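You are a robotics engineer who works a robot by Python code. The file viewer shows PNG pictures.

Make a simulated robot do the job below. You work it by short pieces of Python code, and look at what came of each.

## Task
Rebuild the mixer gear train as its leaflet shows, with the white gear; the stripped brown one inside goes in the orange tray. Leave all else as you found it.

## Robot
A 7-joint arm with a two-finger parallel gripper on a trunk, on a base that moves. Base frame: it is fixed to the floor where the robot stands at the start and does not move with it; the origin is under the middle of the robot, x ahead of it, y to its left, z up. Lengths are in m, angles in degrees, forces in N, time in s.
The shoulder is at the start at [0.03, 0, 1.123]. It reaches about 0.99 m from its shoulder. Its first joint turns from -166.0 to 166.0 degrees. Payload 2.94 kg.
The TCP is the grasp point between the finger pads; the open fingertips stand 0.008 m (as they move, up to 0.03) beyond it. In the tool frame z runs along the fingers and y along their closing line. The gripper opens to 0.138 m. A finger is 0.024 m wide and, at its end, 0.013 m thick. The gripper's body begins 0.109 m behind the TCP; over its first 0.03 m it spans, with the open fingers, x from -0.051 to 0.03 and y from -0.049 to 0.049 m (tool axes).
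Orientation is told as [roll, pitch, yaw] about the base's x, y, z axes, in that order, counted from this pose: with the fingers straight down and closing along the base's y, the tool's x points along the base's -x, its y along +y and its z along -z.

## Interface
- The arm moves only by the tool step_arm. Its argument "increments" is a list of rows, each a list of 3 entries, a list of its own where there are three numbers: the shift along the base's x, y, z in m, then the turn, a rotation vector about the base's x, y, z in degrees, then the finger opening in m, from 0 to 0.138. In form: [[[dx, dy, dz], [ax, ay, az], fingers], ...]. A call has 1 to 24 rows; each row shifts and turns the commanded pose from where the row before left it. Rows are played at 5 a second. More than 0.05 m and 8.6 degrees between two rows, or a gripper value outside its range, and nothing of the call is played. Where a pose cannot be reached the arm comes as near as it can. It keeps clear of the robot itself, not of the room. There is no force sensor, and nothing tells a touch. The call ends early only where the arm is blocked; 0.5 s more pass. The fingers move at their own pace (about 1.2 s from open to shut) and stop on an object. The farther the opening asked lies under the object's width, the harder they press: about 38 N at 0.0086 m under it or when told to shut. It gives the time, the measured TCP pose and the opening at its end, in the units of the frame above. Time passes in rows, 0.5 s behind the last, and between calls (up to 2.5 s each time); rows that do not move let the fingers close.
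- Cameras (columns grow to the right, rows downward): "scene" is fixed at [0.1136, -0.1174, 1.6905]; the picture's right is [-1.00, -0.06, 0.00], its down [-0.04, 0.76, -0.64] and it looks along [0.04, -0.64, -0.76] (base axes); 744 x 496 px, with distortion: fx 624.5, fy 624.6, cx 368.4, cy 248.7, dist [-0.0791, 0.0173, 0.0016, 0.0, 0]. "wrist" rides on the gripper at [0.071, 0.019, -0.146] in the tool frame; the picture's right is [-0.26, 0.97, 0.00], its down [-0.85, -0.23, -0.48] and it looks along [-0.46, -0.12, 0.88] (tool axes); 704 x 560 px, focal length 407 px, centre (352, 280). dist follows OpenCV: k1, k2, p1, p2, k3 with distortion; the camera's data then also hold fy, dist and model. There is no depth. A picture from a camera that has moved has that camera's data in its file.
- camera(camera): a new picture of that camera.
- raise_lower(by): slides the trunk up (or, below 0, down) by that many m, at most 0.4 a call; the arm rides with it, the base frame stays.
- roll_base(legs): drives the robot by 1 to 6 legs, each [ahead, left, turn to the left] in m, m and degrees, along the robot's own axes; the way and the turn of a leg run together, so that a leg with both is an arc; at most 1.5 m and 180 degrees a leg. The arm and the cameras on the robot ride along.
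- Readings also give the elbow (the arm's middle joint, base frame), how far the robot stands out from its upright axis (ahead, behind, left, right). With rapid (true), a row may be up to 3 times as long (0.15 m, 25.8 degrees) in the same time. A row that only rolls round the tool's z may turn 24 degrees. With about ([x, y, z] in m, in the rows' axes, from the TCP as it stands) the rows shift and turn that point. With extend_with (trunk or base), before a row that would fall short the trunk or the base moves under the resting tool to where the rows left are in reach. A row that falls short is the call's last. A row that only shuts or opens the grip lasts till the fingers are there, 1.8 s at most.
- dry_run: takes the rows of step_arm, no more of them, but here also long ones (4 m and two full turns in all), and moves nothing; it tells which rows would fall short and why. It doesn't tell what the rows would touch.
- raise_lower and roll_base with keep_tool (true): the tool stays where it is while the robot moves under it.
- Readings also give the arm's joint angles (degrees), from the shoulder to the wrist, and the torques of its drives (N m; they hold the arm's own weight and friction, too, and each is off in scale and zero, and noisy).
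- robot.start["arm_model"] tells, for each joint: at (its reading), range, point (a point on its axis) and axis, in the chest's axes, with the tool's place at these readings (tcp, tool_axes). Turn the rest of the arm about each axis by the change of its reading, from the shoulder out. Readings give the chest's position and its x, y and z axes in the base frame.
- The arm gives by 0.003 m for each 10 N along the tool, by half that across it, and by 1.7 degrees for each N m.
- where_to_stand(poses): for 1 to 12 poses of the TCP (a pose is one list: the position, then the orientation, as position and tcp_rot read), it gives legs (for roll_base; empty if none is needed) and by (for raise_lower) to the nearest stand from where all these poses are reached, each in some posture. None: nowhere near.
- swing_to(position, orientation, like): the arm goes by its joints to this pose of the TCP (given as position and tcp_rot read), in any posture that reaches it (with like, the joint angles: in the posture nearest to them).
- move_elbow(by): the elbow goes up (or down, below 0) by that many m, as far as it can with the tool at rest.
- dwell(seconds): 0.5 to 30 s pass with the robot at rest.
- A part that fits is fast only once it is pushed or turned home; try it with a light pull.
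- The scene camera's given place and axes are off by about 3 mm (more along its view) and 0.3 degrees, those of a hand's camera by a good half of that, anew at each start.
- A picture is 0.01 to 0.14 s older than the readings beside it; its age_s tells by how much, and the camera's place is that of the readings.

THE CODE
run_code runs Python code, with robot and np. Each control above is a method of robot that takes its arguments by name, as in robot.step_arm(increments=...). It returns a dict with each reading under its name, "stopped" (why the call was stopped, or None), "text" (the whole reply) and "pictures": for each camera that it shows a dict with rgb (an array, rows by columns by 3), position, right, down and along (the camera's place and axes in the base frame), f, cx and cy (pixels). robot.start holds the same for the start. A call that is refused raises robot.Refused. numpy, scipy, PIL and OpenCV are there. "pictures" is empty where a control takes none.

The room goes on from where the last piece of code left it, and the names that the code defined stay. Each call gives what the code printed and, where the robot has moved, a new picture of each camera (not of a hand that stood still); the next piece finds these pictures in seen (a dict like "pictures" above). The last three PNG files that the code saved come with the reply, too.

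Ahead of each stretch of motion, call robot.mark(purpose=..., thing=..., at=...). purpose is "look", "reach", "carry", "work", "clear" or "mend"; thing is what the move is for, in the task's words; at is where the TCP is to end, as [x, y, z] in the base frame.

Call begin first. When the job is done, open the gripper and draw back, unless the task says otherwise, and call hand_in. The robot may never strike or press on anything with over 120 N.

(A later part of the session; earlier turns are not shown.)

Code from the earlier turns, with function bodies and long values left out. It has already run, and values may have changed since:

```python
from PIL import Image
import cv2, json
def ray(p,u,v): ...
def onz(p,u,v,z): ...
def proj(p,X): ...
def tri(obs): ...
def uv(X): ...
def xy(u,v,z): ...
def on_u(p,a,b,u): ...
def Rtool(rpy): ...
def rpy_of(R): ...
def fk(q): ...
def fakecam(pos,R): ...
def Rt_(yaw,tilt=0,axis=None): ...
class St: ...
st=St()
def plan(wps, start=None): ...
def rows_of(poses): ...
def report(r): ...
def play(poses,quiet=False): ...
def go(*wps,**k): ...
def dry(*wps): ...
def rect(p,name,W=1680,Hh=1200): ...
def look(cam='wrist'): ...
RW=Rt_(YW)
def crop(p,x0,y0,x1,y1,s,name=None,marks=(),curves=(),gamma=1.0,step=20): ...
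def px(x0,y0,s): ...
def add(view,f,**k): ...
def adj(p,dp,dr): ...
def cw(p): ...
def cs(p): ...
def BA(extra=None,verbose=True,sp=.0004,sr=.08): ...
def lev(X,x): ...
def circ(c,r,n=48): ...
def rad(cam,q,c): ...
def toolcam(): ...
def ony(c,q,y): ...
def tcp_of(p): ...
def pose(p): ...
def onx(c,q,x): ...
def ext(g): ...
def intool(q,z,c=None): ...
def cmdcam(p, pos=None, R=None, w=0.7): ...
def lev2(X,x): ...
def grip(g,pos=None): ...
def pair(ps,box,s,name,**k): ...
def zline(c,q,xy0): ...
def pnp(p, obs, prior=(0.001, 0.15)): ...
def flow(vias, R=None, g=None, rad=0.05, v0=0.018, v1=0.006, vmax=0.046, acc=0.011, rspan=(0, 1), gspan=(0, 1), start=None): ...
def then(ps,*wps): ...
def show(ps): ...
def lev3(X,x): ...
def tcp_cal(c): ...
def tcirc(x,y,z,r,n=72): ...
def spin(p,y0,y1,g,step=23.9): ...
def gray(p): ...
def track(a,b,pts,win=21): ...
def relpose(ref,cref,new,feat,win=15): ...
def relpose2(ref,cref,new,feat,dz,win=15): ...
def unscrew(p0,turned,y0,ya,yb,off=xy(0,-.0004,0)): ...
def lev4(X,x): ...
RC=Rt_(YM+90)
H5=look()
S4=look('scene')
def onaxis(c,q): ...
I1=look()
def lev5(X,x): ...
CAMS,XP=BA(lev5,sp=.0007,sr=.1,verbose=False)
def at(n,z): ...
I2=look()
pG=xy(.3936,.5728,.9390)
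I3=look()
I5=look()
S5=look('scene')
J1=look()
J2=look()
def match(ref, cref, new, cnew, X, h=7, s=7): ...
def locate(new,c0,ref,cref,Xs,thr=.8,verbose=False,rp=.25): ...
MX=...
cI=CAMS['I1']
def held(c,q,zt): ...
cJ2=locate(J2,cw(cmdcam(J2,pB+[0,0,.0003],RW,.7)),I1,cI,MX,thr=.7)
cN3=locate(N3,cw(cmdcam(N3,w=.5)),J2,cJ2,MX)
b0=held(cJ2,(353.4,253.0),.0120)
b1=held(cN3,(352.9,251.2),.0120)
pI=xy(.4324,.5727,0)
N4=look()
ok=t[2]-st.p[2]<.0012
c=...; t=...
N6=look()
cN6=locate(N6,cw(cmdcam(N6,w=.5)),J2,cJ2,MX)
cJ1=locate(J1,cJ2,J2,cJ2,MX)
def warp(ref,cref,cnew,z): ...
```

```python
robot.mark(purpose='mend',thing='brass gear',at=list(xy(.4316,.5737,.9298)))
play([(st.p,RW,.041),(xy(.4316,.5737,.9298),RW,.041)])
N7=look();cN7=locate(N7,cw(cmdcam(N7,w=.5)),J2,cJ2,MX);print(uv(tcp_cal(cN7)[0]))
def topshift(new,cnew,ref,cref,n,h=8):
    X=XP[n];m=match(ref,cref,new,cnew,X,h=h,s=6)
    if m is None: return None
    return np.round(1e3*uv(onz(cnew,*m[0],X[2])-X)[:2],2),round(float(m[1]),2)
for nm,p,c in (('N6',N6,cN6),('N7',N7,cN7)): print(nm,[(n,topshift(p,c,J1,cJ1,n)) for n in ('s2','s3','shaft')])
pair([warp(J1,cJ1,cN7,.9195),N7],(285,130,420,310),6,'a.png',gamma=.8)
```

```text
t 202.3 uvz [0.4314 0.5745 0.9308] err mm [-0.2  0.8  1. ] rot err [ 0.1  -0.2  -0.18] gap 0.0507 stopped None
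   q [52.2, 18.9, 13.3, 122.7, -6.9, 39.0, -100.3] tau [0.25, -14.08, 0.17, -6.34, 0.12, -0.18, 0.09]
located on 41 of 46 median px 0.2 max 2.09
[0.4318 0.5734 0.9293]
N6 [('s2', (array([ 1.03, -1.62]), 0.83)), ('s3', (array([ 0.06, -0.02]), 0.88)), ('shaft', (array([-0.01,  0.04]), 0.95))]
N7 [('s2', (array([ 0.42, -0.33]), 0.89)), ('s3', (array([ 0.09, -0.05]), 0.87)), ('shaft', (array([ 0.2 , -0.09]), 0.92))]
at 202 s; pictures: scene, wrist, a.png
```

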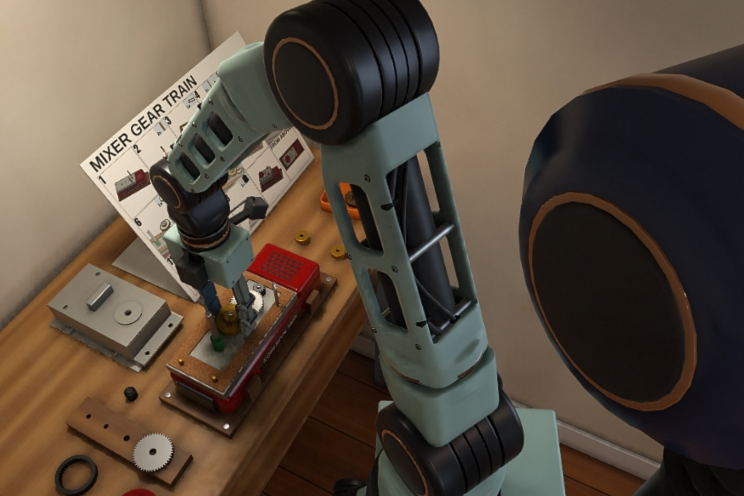

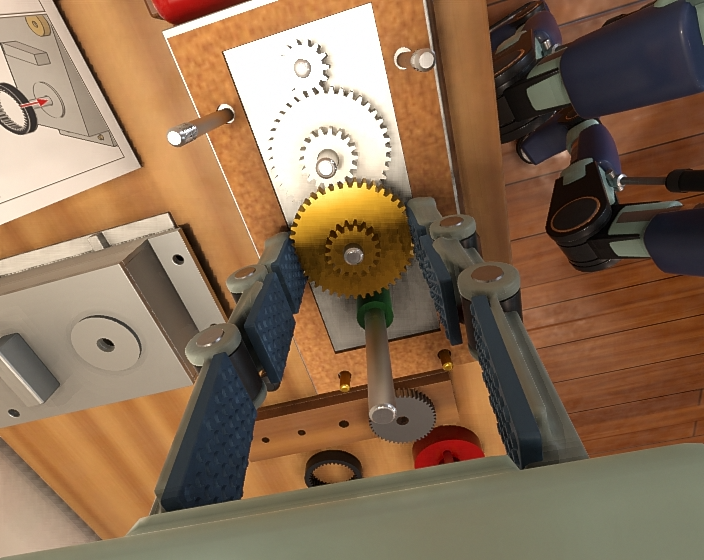

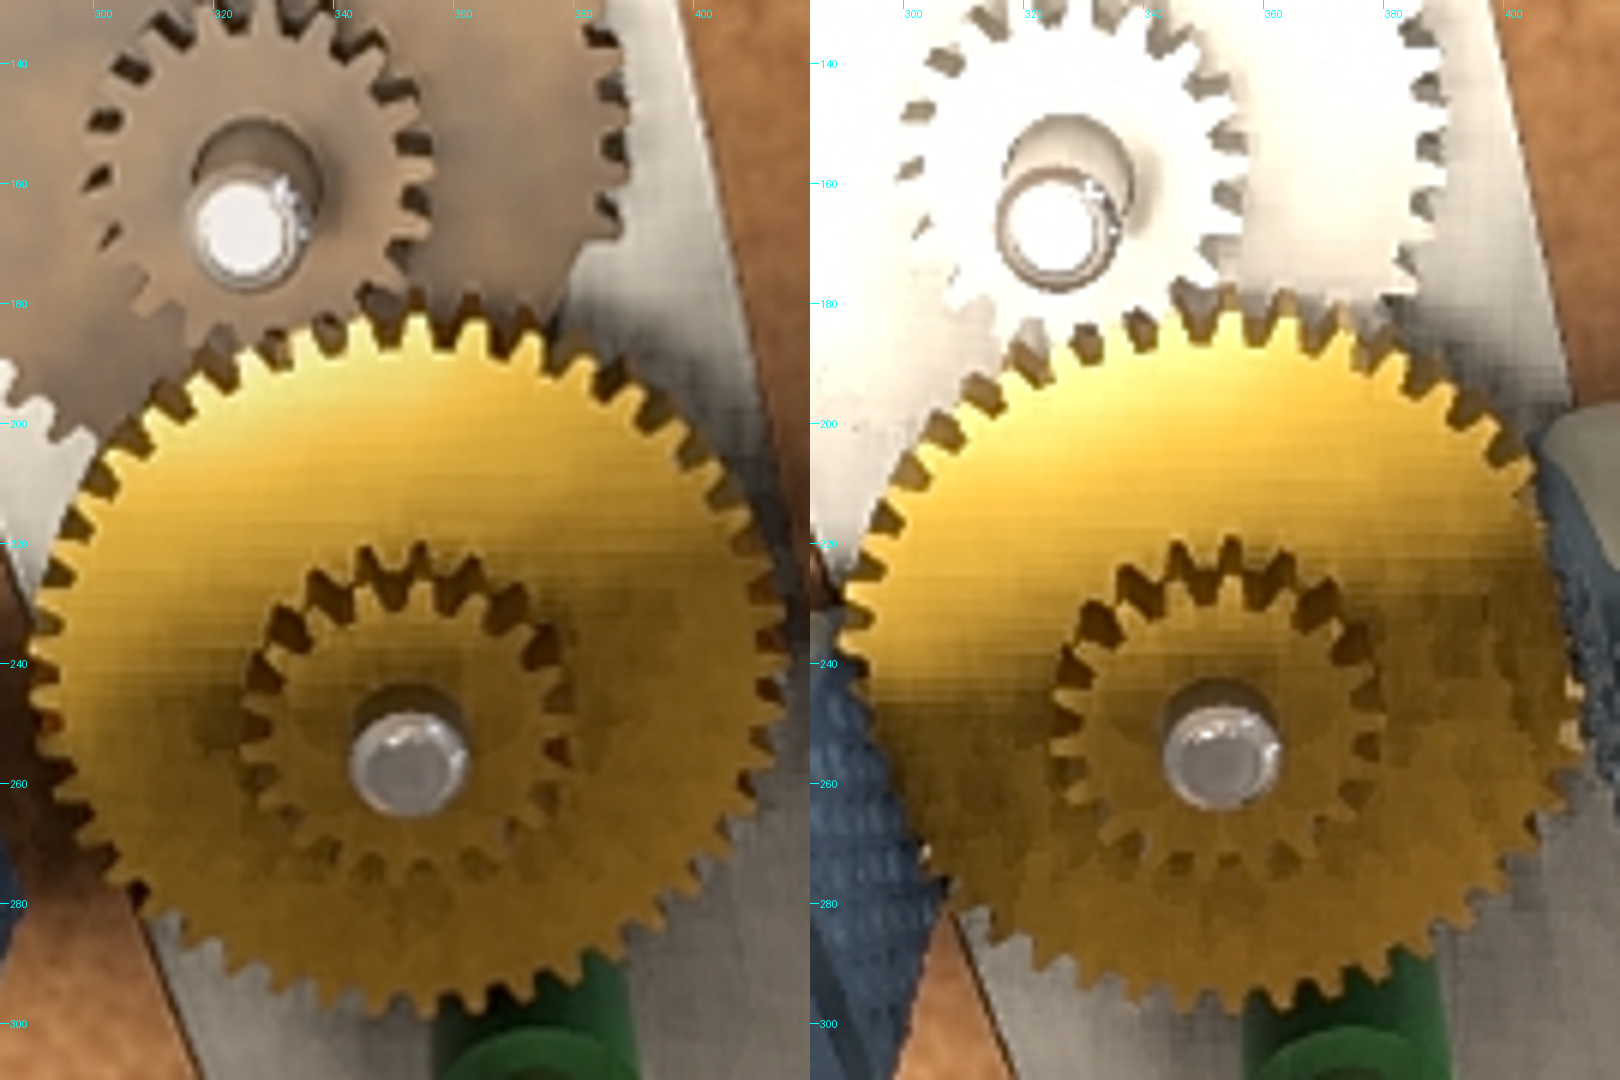

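```python
robot.mark(purpose='clear',thing='brass gear',at=list(xy(.4316,.5737,.99)))
play([(st.p,RW,.068)],quiet=True)
N8=look();cN8=locate(N8,cw(cmdcam(N8,w=.5)),J2,cJ2,MX)
print([(n,topshift(N8,cN8,J1,cJ1,n)) for n in ('s2','s3','shaft')])
pGr=xy(.2298,.5852,.8455)
robot.mark(purpose='reach',thing='grey gear',at=list(pGr))
ps=flow([(.4316,.5737,1.025),(.32,.58,1.02),(.2298,.5852,.96),(.2298,.5852,.8455)],g=.072,rad=[.04,.05,.05],v0=.012)
print(len(ps));play(ps)
O1=look();pose(O1)
S9=look('scene');pair([S5,S9],(190,255,285,365),8,'c.png',gamma=.8)
pair([I5,O1],(260,140,450,330),4,'a.png')
```

```text
located on 30 of 46 median px 0.09 max 2.29
[('s2', (array([ 0.18, -0.17]), 0.79)), ('s3', (array([0.06, 0.01]), 0.85)), ('shaft', (array([0.14, 0.05]), 0.95))]
13
t 206.2 uvz [0.2285 0.5861 0.8461] err mm [-1.3  0.9  0.6] rot err [-0.1   0.1  -0.28] gap 0.0716 stopped None
   q [26.1, 31.5, 17.5, 123.1, -19.3, 28.0, -59.7] tau [0.1, -16.78, 1.02, -4.14, 0.2, -0.11, 0.14]
pic pose [0.2303 0.5855 0.8461] err [0.55 0.33 0.6 ] [-0.12 -0.05 -0.31]
at 206 s; pictures: scene, wrist, c.png, a.png
```

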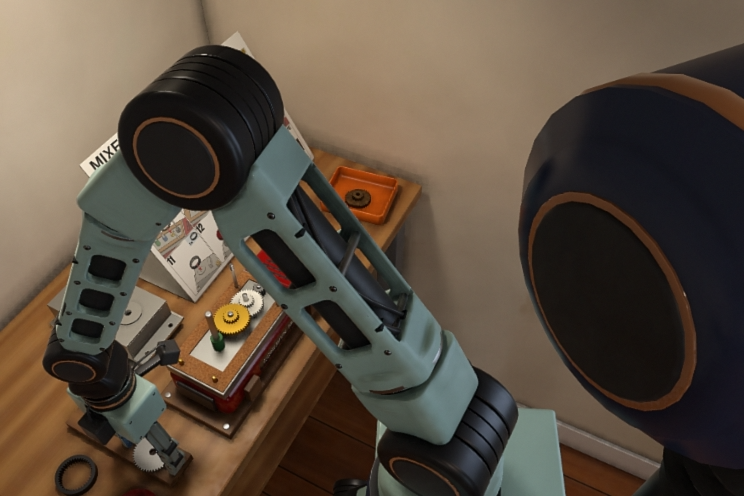

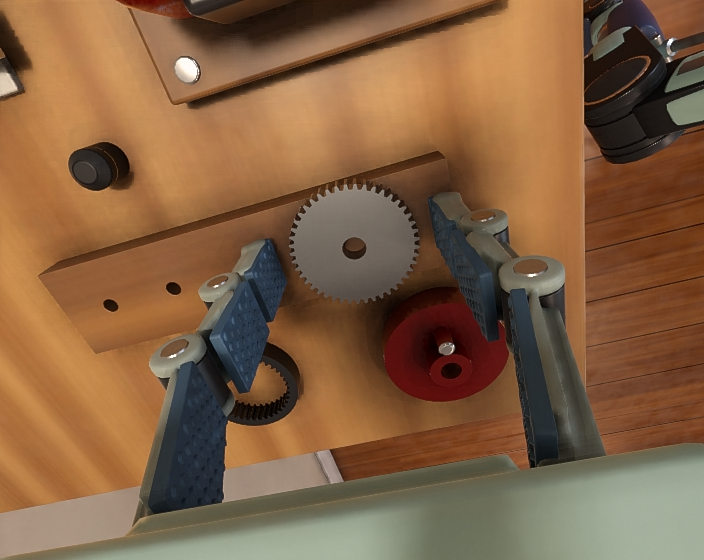

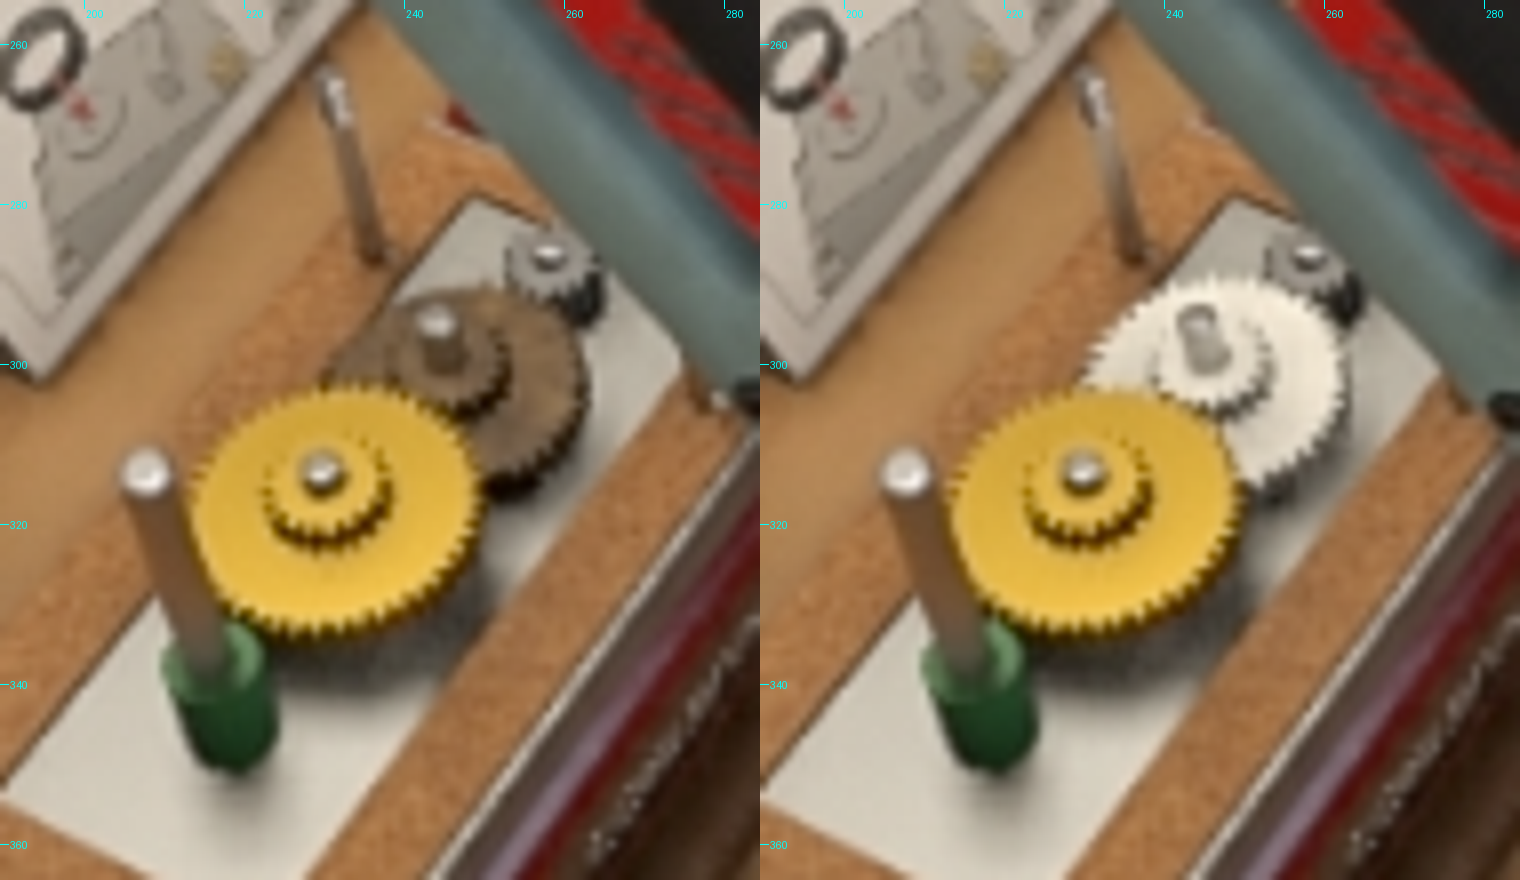

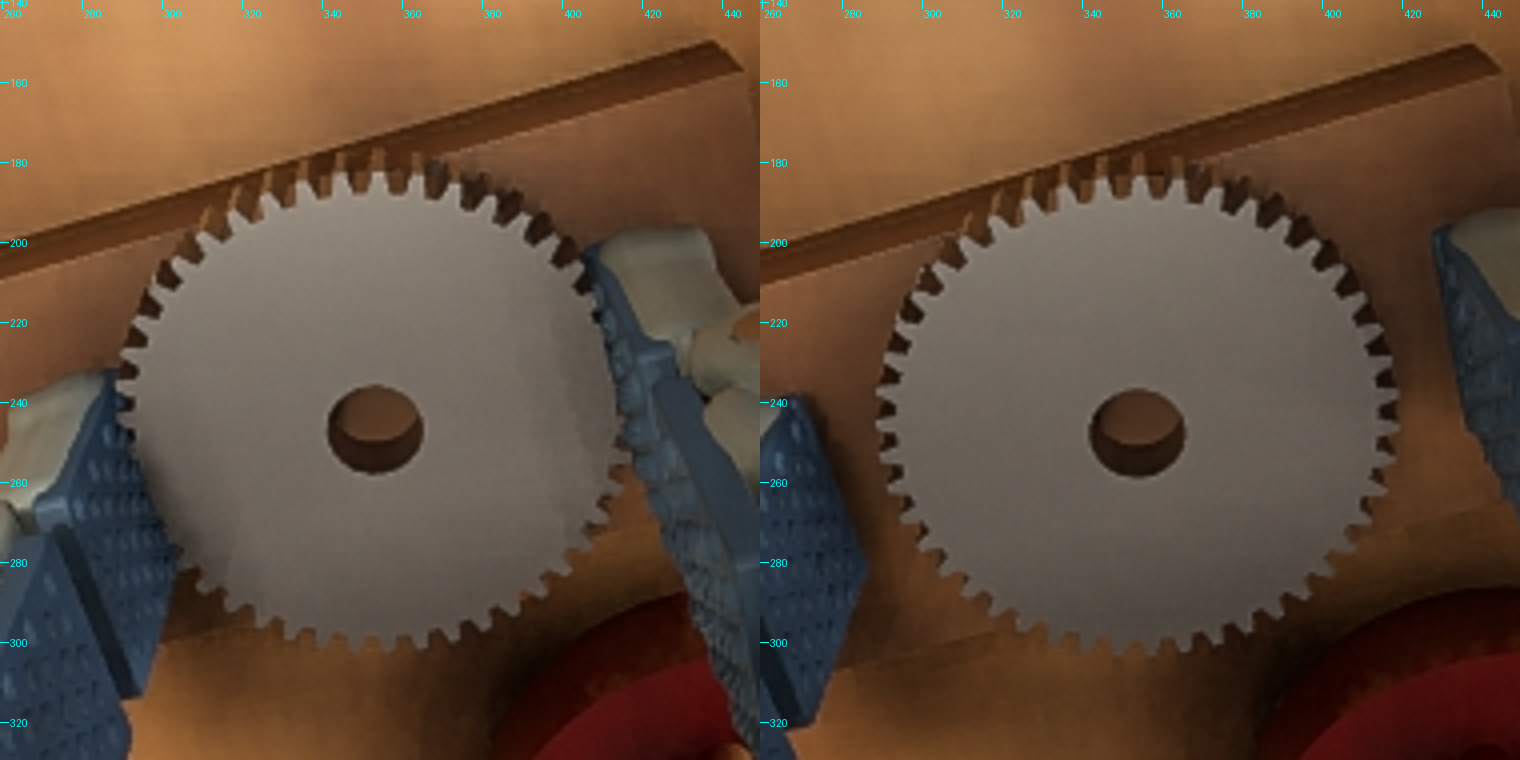

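```python
p=xy(.2298,.5850,.8455)
play([(p,RW,.063),(p,RW,.043)],quiet=True)
O2=look()
robot.mark(purpose='carry',thing='grey gear',at=list(xy(.3936,.5728,.939)))
ps=flow([(.2298,.585,.96),(.31,.579,1.03),(.3936,.5730,1.03),(.3936,.5730,1.007)],rad=[.06,.03,.02],v0=.012,v1=.005)
print(len(ps));play(ps)
O3=look();pose(O3)
cO3=locate(O3,cw(cmdcam(O3,w=.5)),I1,cI,MX,thr=.75)
cI3=locate(I3,cw(cmdcam(I3,pG+[0,0,.0003],RW,.7)),I1,cI,MX,thr=.7)
pair([I5,O3],(290,170,420,310),6,'a.png',gamma=.8)
```

```text
11
t 210.0 uvz [0.394  0.5733 1.0076] err mm [0.4 0.3 0.6] rot err [-0.1   0.   -0.28] gap 0.0527 stopped None
   q [50.6, 9.3, 16.6, 120.1, -3.4, 51.2, -97.9] tau [0.58, -12.76, -0.04, -7.84, 0.09, -0.14, 0.08]
pic pose [0.3939 0.5721 1.0073] err [ 0.32 -0.9   0.33] [-0.04  0.03 -0.1 ]
located on 19 of 46 median px 0.09 max 1.07
located on 20 of 46 median px 0.14 max 2.83
at 210 s; pictures: scene, wrist, a.png
```

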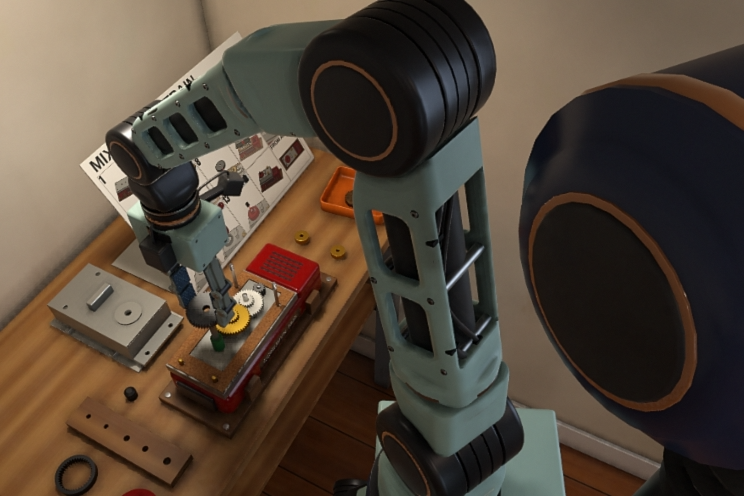

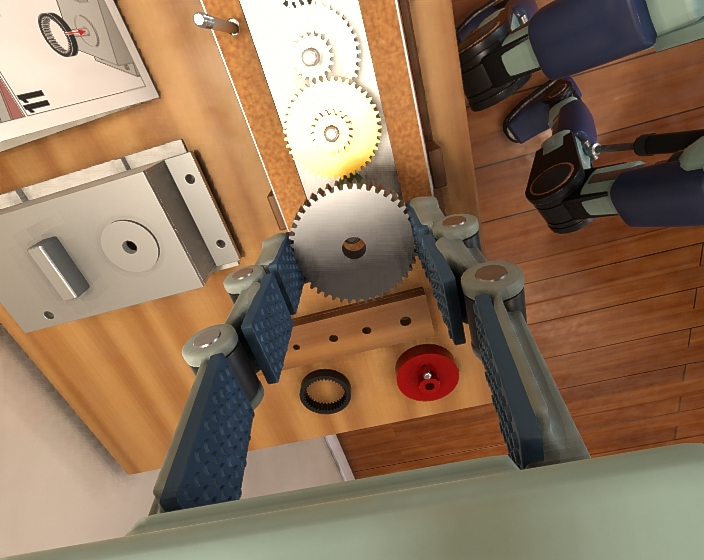

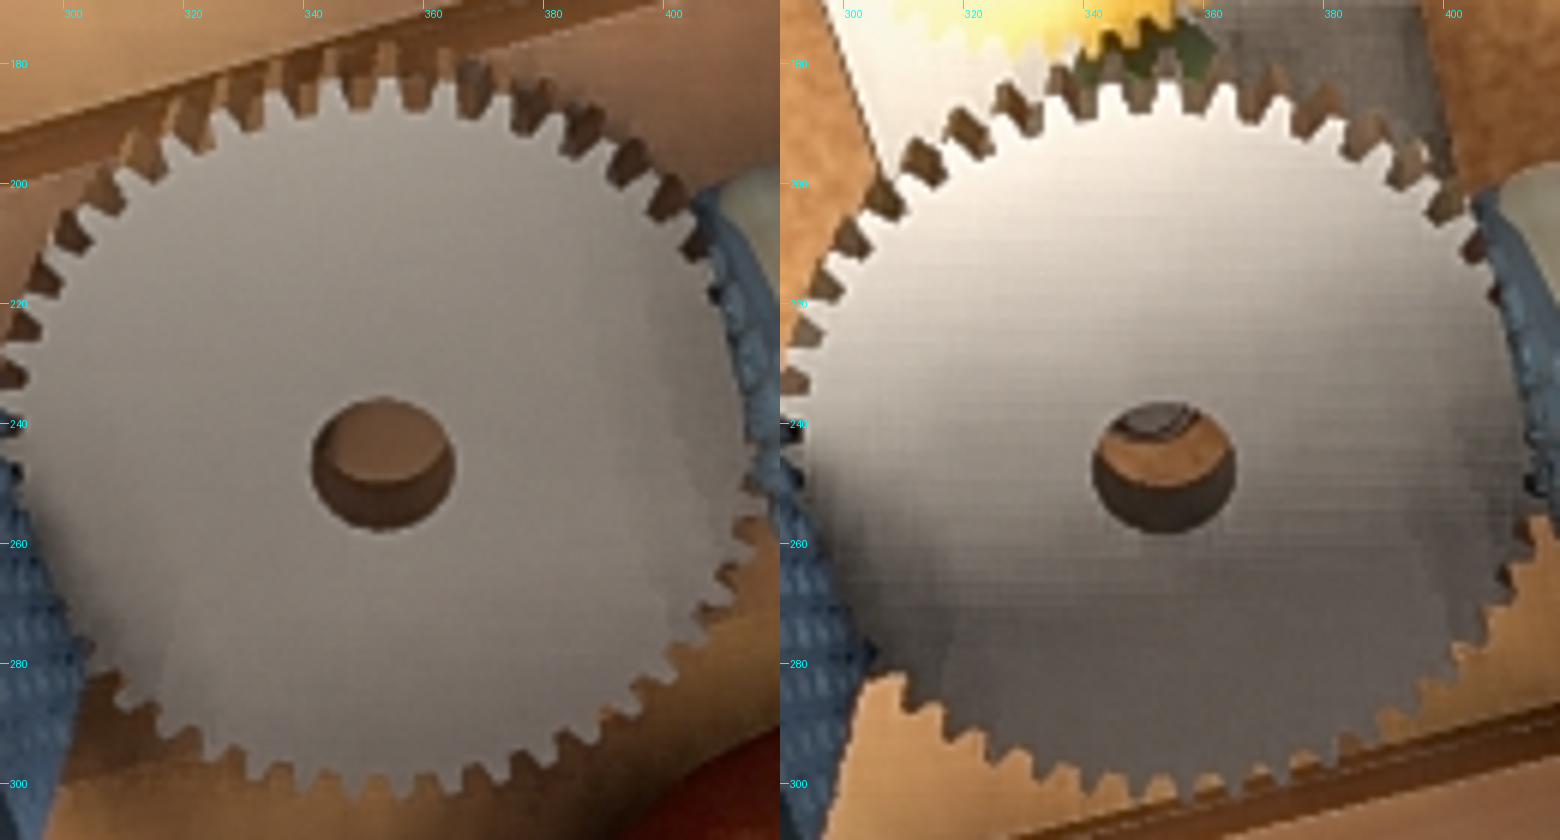

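```python
f=px(290,170,6)
b0=held(cI3,f(383,465),.0197);b1=held(cO3,f(1164-780,468),.0197)
print(uv(tcp_cal(cI3)[0]),uv(tcp_cal(cO3)[0]));print(uv(b0),uv(b1),uv(XP['shaft']),uv(XP['shaft']-b1)*1e3)
crop(O3,335,225,372,262,20,'a.png',curves=[proj(cO3,circ(XP['shaft'],.0037,40)),proj(cO3,circ(XP['shaft']-[0,0,.0015],.005,40))],step=5)
```

```text
[0.3939 0.5729 0.9387] [0.3937 0.572  1.0069]
[0.3936 0.573  0.919 ] [0.3932 0.5719 0.9872] [0.3936 0.5732 0.9726] [  0.402    1.239  -14.6137]
at 210 s; pictures: a.png
```

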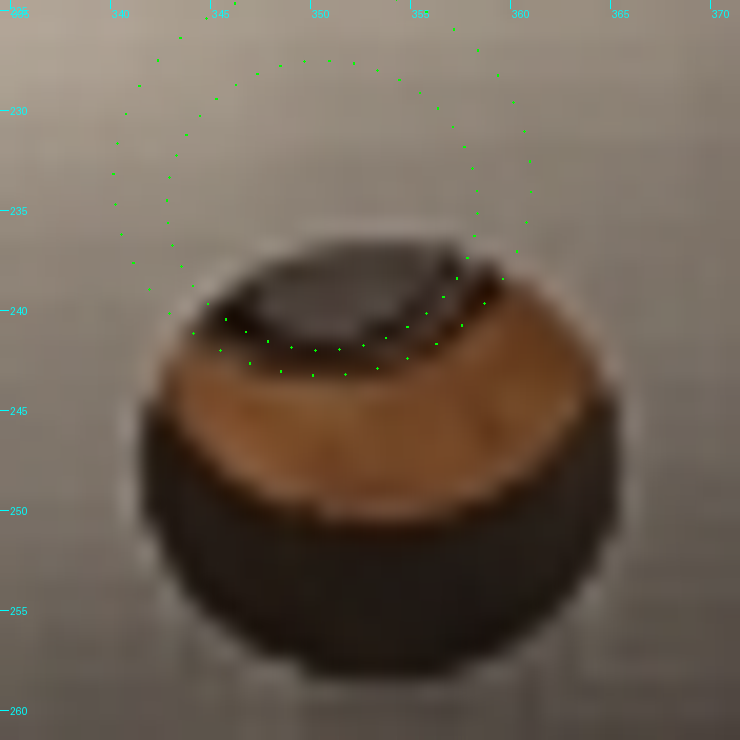

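```python
go((xy(.3939,.5741,1.0045),RW,None,.004),(xy(.3939,.5740,.9945),RW,None,.0034))
O4=look();c=locate(O4,cw(cmdcam(O4,w=.5)),I1,cI,MX,thr=.75);t,R=tcp_cal(c);print(uv(t),'bore',uv(held(c,f(384,468),.0197)))
crop(O4,325,215,385,275,12,'a.png',curves=[proj(c,circ(XP['shaft'],.0037,40))],step=5)
```

```text
t 211.1 uvz [0.3937 0.5736 0.9954] err mm [-0.2 -0.4  0.9] rot err [-0.1   0.1  -0.28] gap 0.0527 stopped None
   q [50.3, 10.6, 16.5, 120.7, -3.9, 49.3, -97.4] tau [0.35, -13.08, -0.02, -7.11, 0.07, -0.16, 0.08]
located on 18 of 46 median px 0.08 max 0.27
[0.394  0.5735 0.9947] bore [0.3935 0.5735 0.975 ]
at 211 s; pictures: scene, wrist, a.png
```

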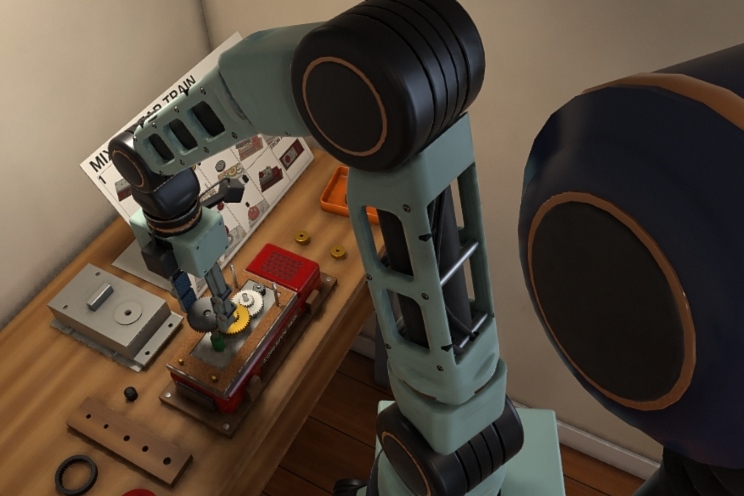

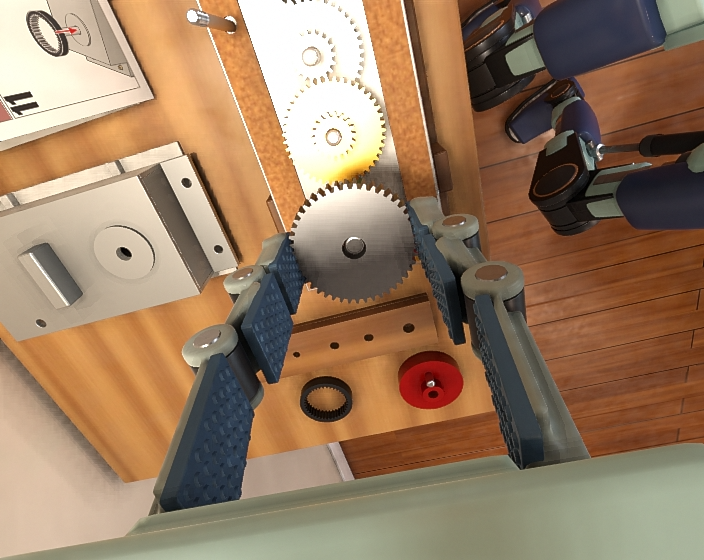

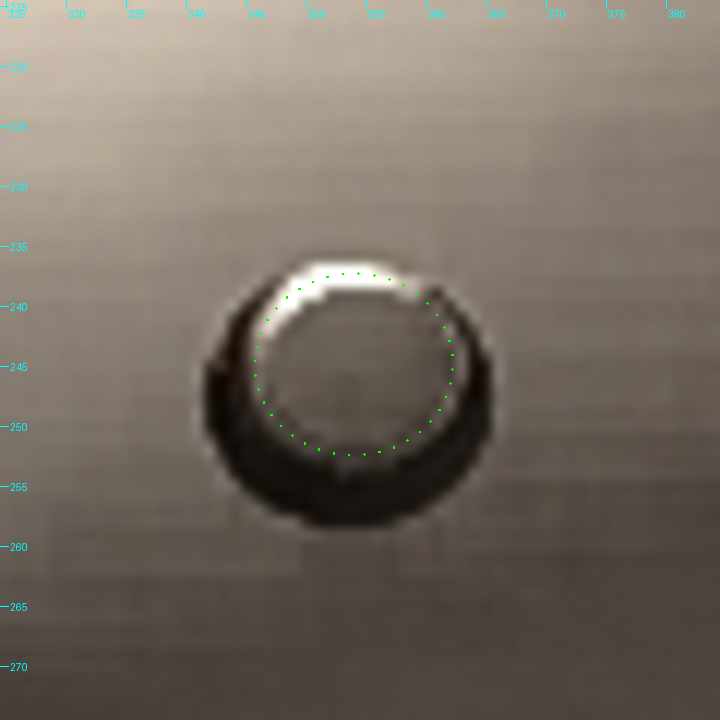

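```python
robot.mark(purpose='work',thing='grey gear',at=list(xy(.3939,.5733,.938)))
go((xy(.3939,.5733,.950),RW,None,.009),(xy(.3939,.5733,.9355),RW,None,.0037))
O5=look();cO5=locate(O5,cw(cmdcam(O5,w=.3)),I3,cI3,MX);t,R=tcp_cal(cO5);print(uv(t),'bore',uv(held(cO5,f(384,468),.0197)))
cI2=locate(I2,cI3,I3,cI3,MX)
print([(n,topshift(O5,cO5,I2,cI2,n,10)) for n in ('s2','s3','shaft')])
pair([I3,O5],(270,130,440,340),5,'a.png',gamma=.9)
```

```text
t 213.0 uvz [0.3935 0.573  0.9401] err mm [-0.4 -0.3  4.6] rot err [ 0.    0.   -0.28] gap 0.0527 stopped None
   q [48.8, 16.9, 15.3, 123.9, -6.8, 40.0, -94.8] tau [0.34, -10.78, 0.3, -4.58, 0.16, -0.45, 0.12]
located on 29 of 46 median px 0.14 max 1.1
[0.3937 0.5731 0.9387] bore [0.3932 0.573  0.919 ]
located on 22 of 46 median px 0.1 max 0.71
[('s2', (array([ 0.1 , -0.02]), 0.9)), ('s3', (array([ 0.02, -0.14]), 0.82)), ('shaft', (array([-0.09, -0.14]), 0.86))]
at 213 s; pictures: scene, wrist, a.png
```

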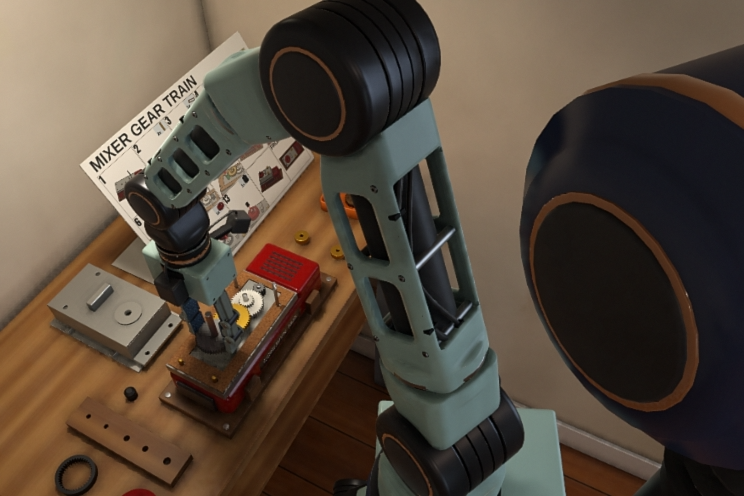

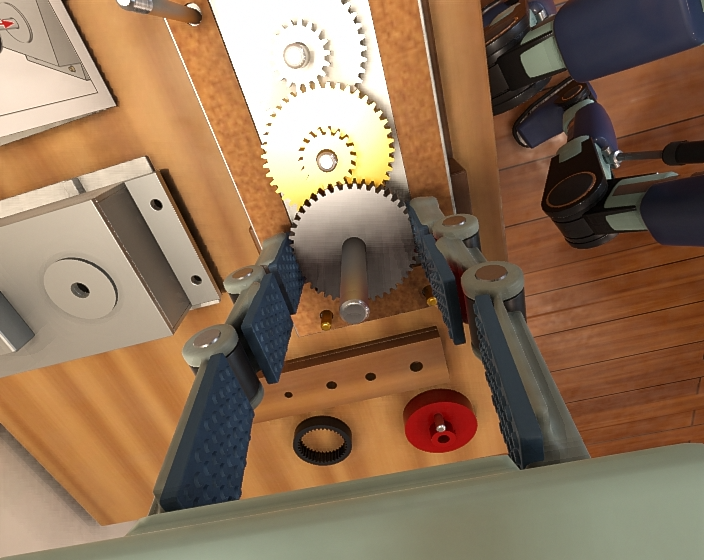

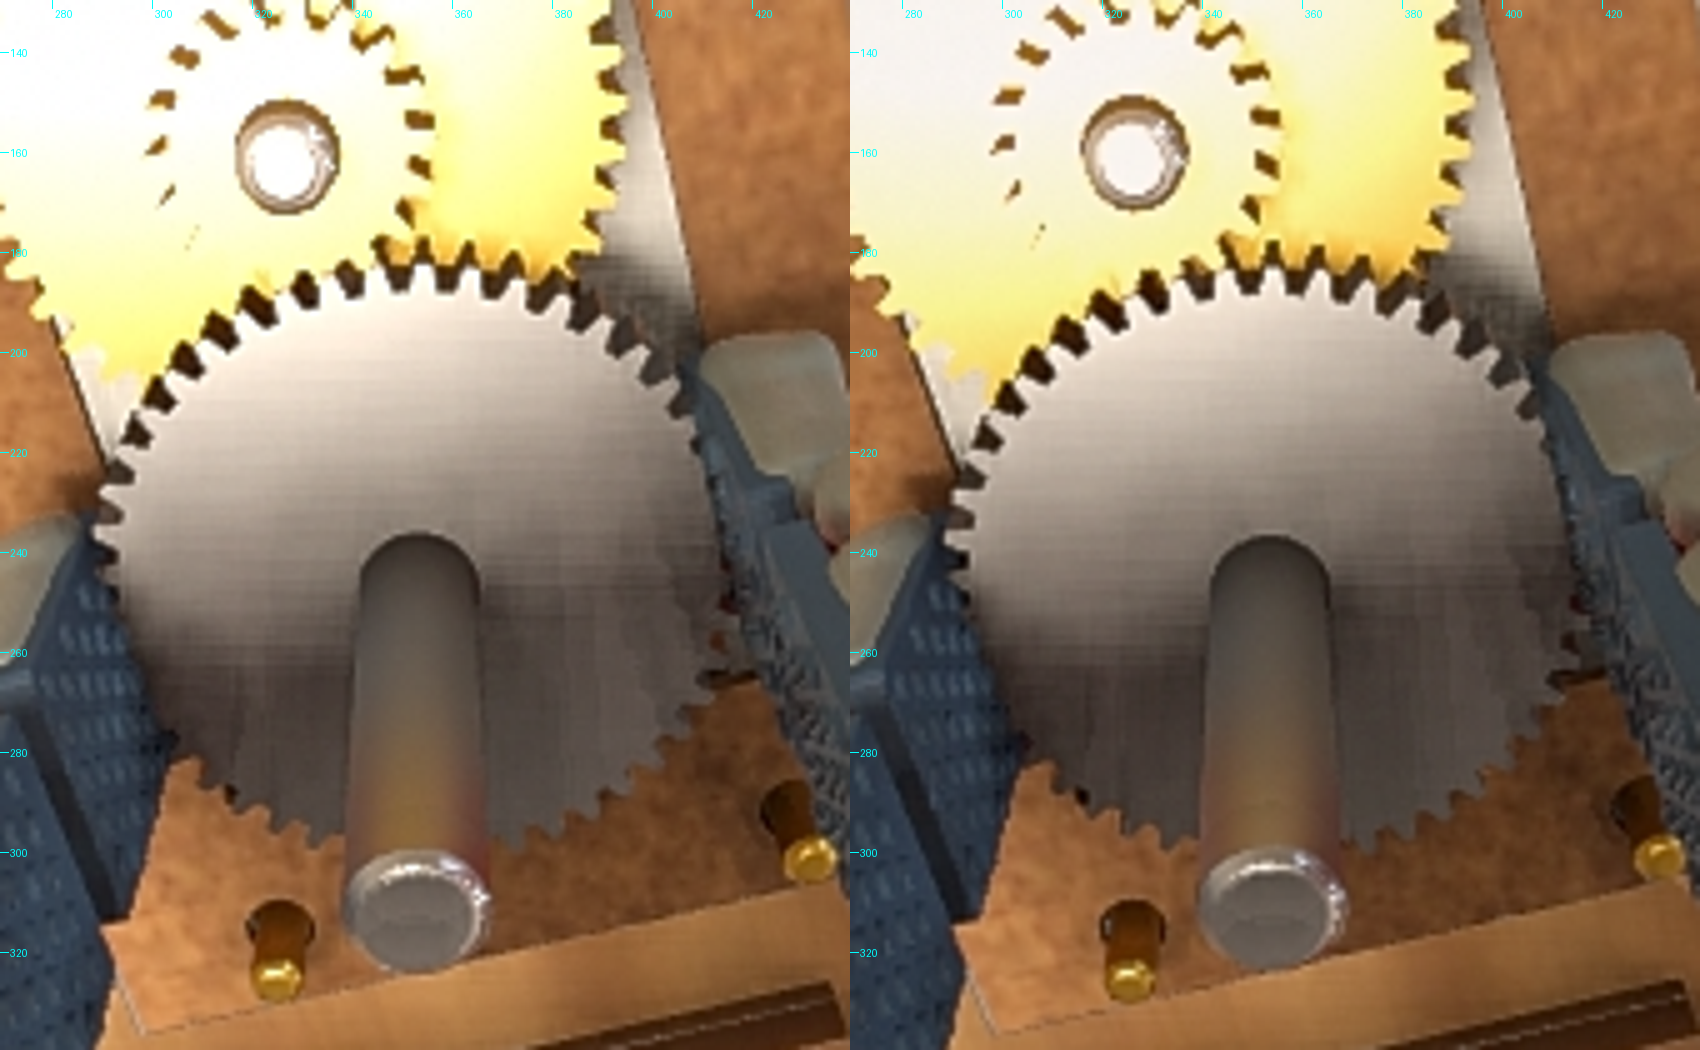

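```python
robot.mark(purpose='clear',thing='grey gear',at=list(xy(.3939,.5733,1.0)))
p=xy(.3939,.5733,.938)
play([(p,RW,st.g),(p,RW,.072)],quiet=True)
O6=look();cO6=locate(O6,cw(cmdcam(O6,w=.3)),I3,cI3,MX);print([(n,topshift(O6,cO6,I2,cI2,n,10)) for n in ('s2','s3','shaft')])
pCv=xy(.3866,.8122,.8920)
robot.mark(purpose='reach',thing='cover',at=list(pCv))
ps=flow([(.3939,.5733,1.025),(.39,.68,1.02),(.3866,.8122,.97),(.3866,.8122,.892)],R=RC,g=.03,gspan=(.35,.75),rad=[.025,.05,.045],v0=.012)
print(len(ps));play(ps)
Q1=look();pose(Q1)
S10=look('scene');pair([S4,S10],(170,255,285,400),7,'c.png',gamma=.8)
Image.fromarray(np.vstack([np.array(crop(p,130,0,600,320,3,gamma=1)) for p in (H5,Q1)])).save('a.png')
```

```text
located on 21 of 46 median px 0.09 max 0.85
[('s2', (array([0.12, 0.01]), 0.92)), ('s3', (array([ 0.05, -0.06]), 0.84)), ('shaft', (array([-0.12,  0.01]), 0.88))]
12
t 216.6 uvz [0.3865 0.8126 0.8935] err mm [-0.1  0.4  1.5] rot err [ 0.1  -0.3  -0.41] gap 0.0296 stopped None
   q [38.4, 52.3, 14.8, 70.4, -14.0, 59.0, -88.2] tau [0.75, -24.11, 1.28, -7.03, 0.07, -0.2, 0.05]
pic pose [0.3875 0.8123 0.8915] err [ 0.91  0.14 -0.54] [ 0.04 -0.28 -0.21]
at 217 s; pictures: scene, wrist, c.png, a.png
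```

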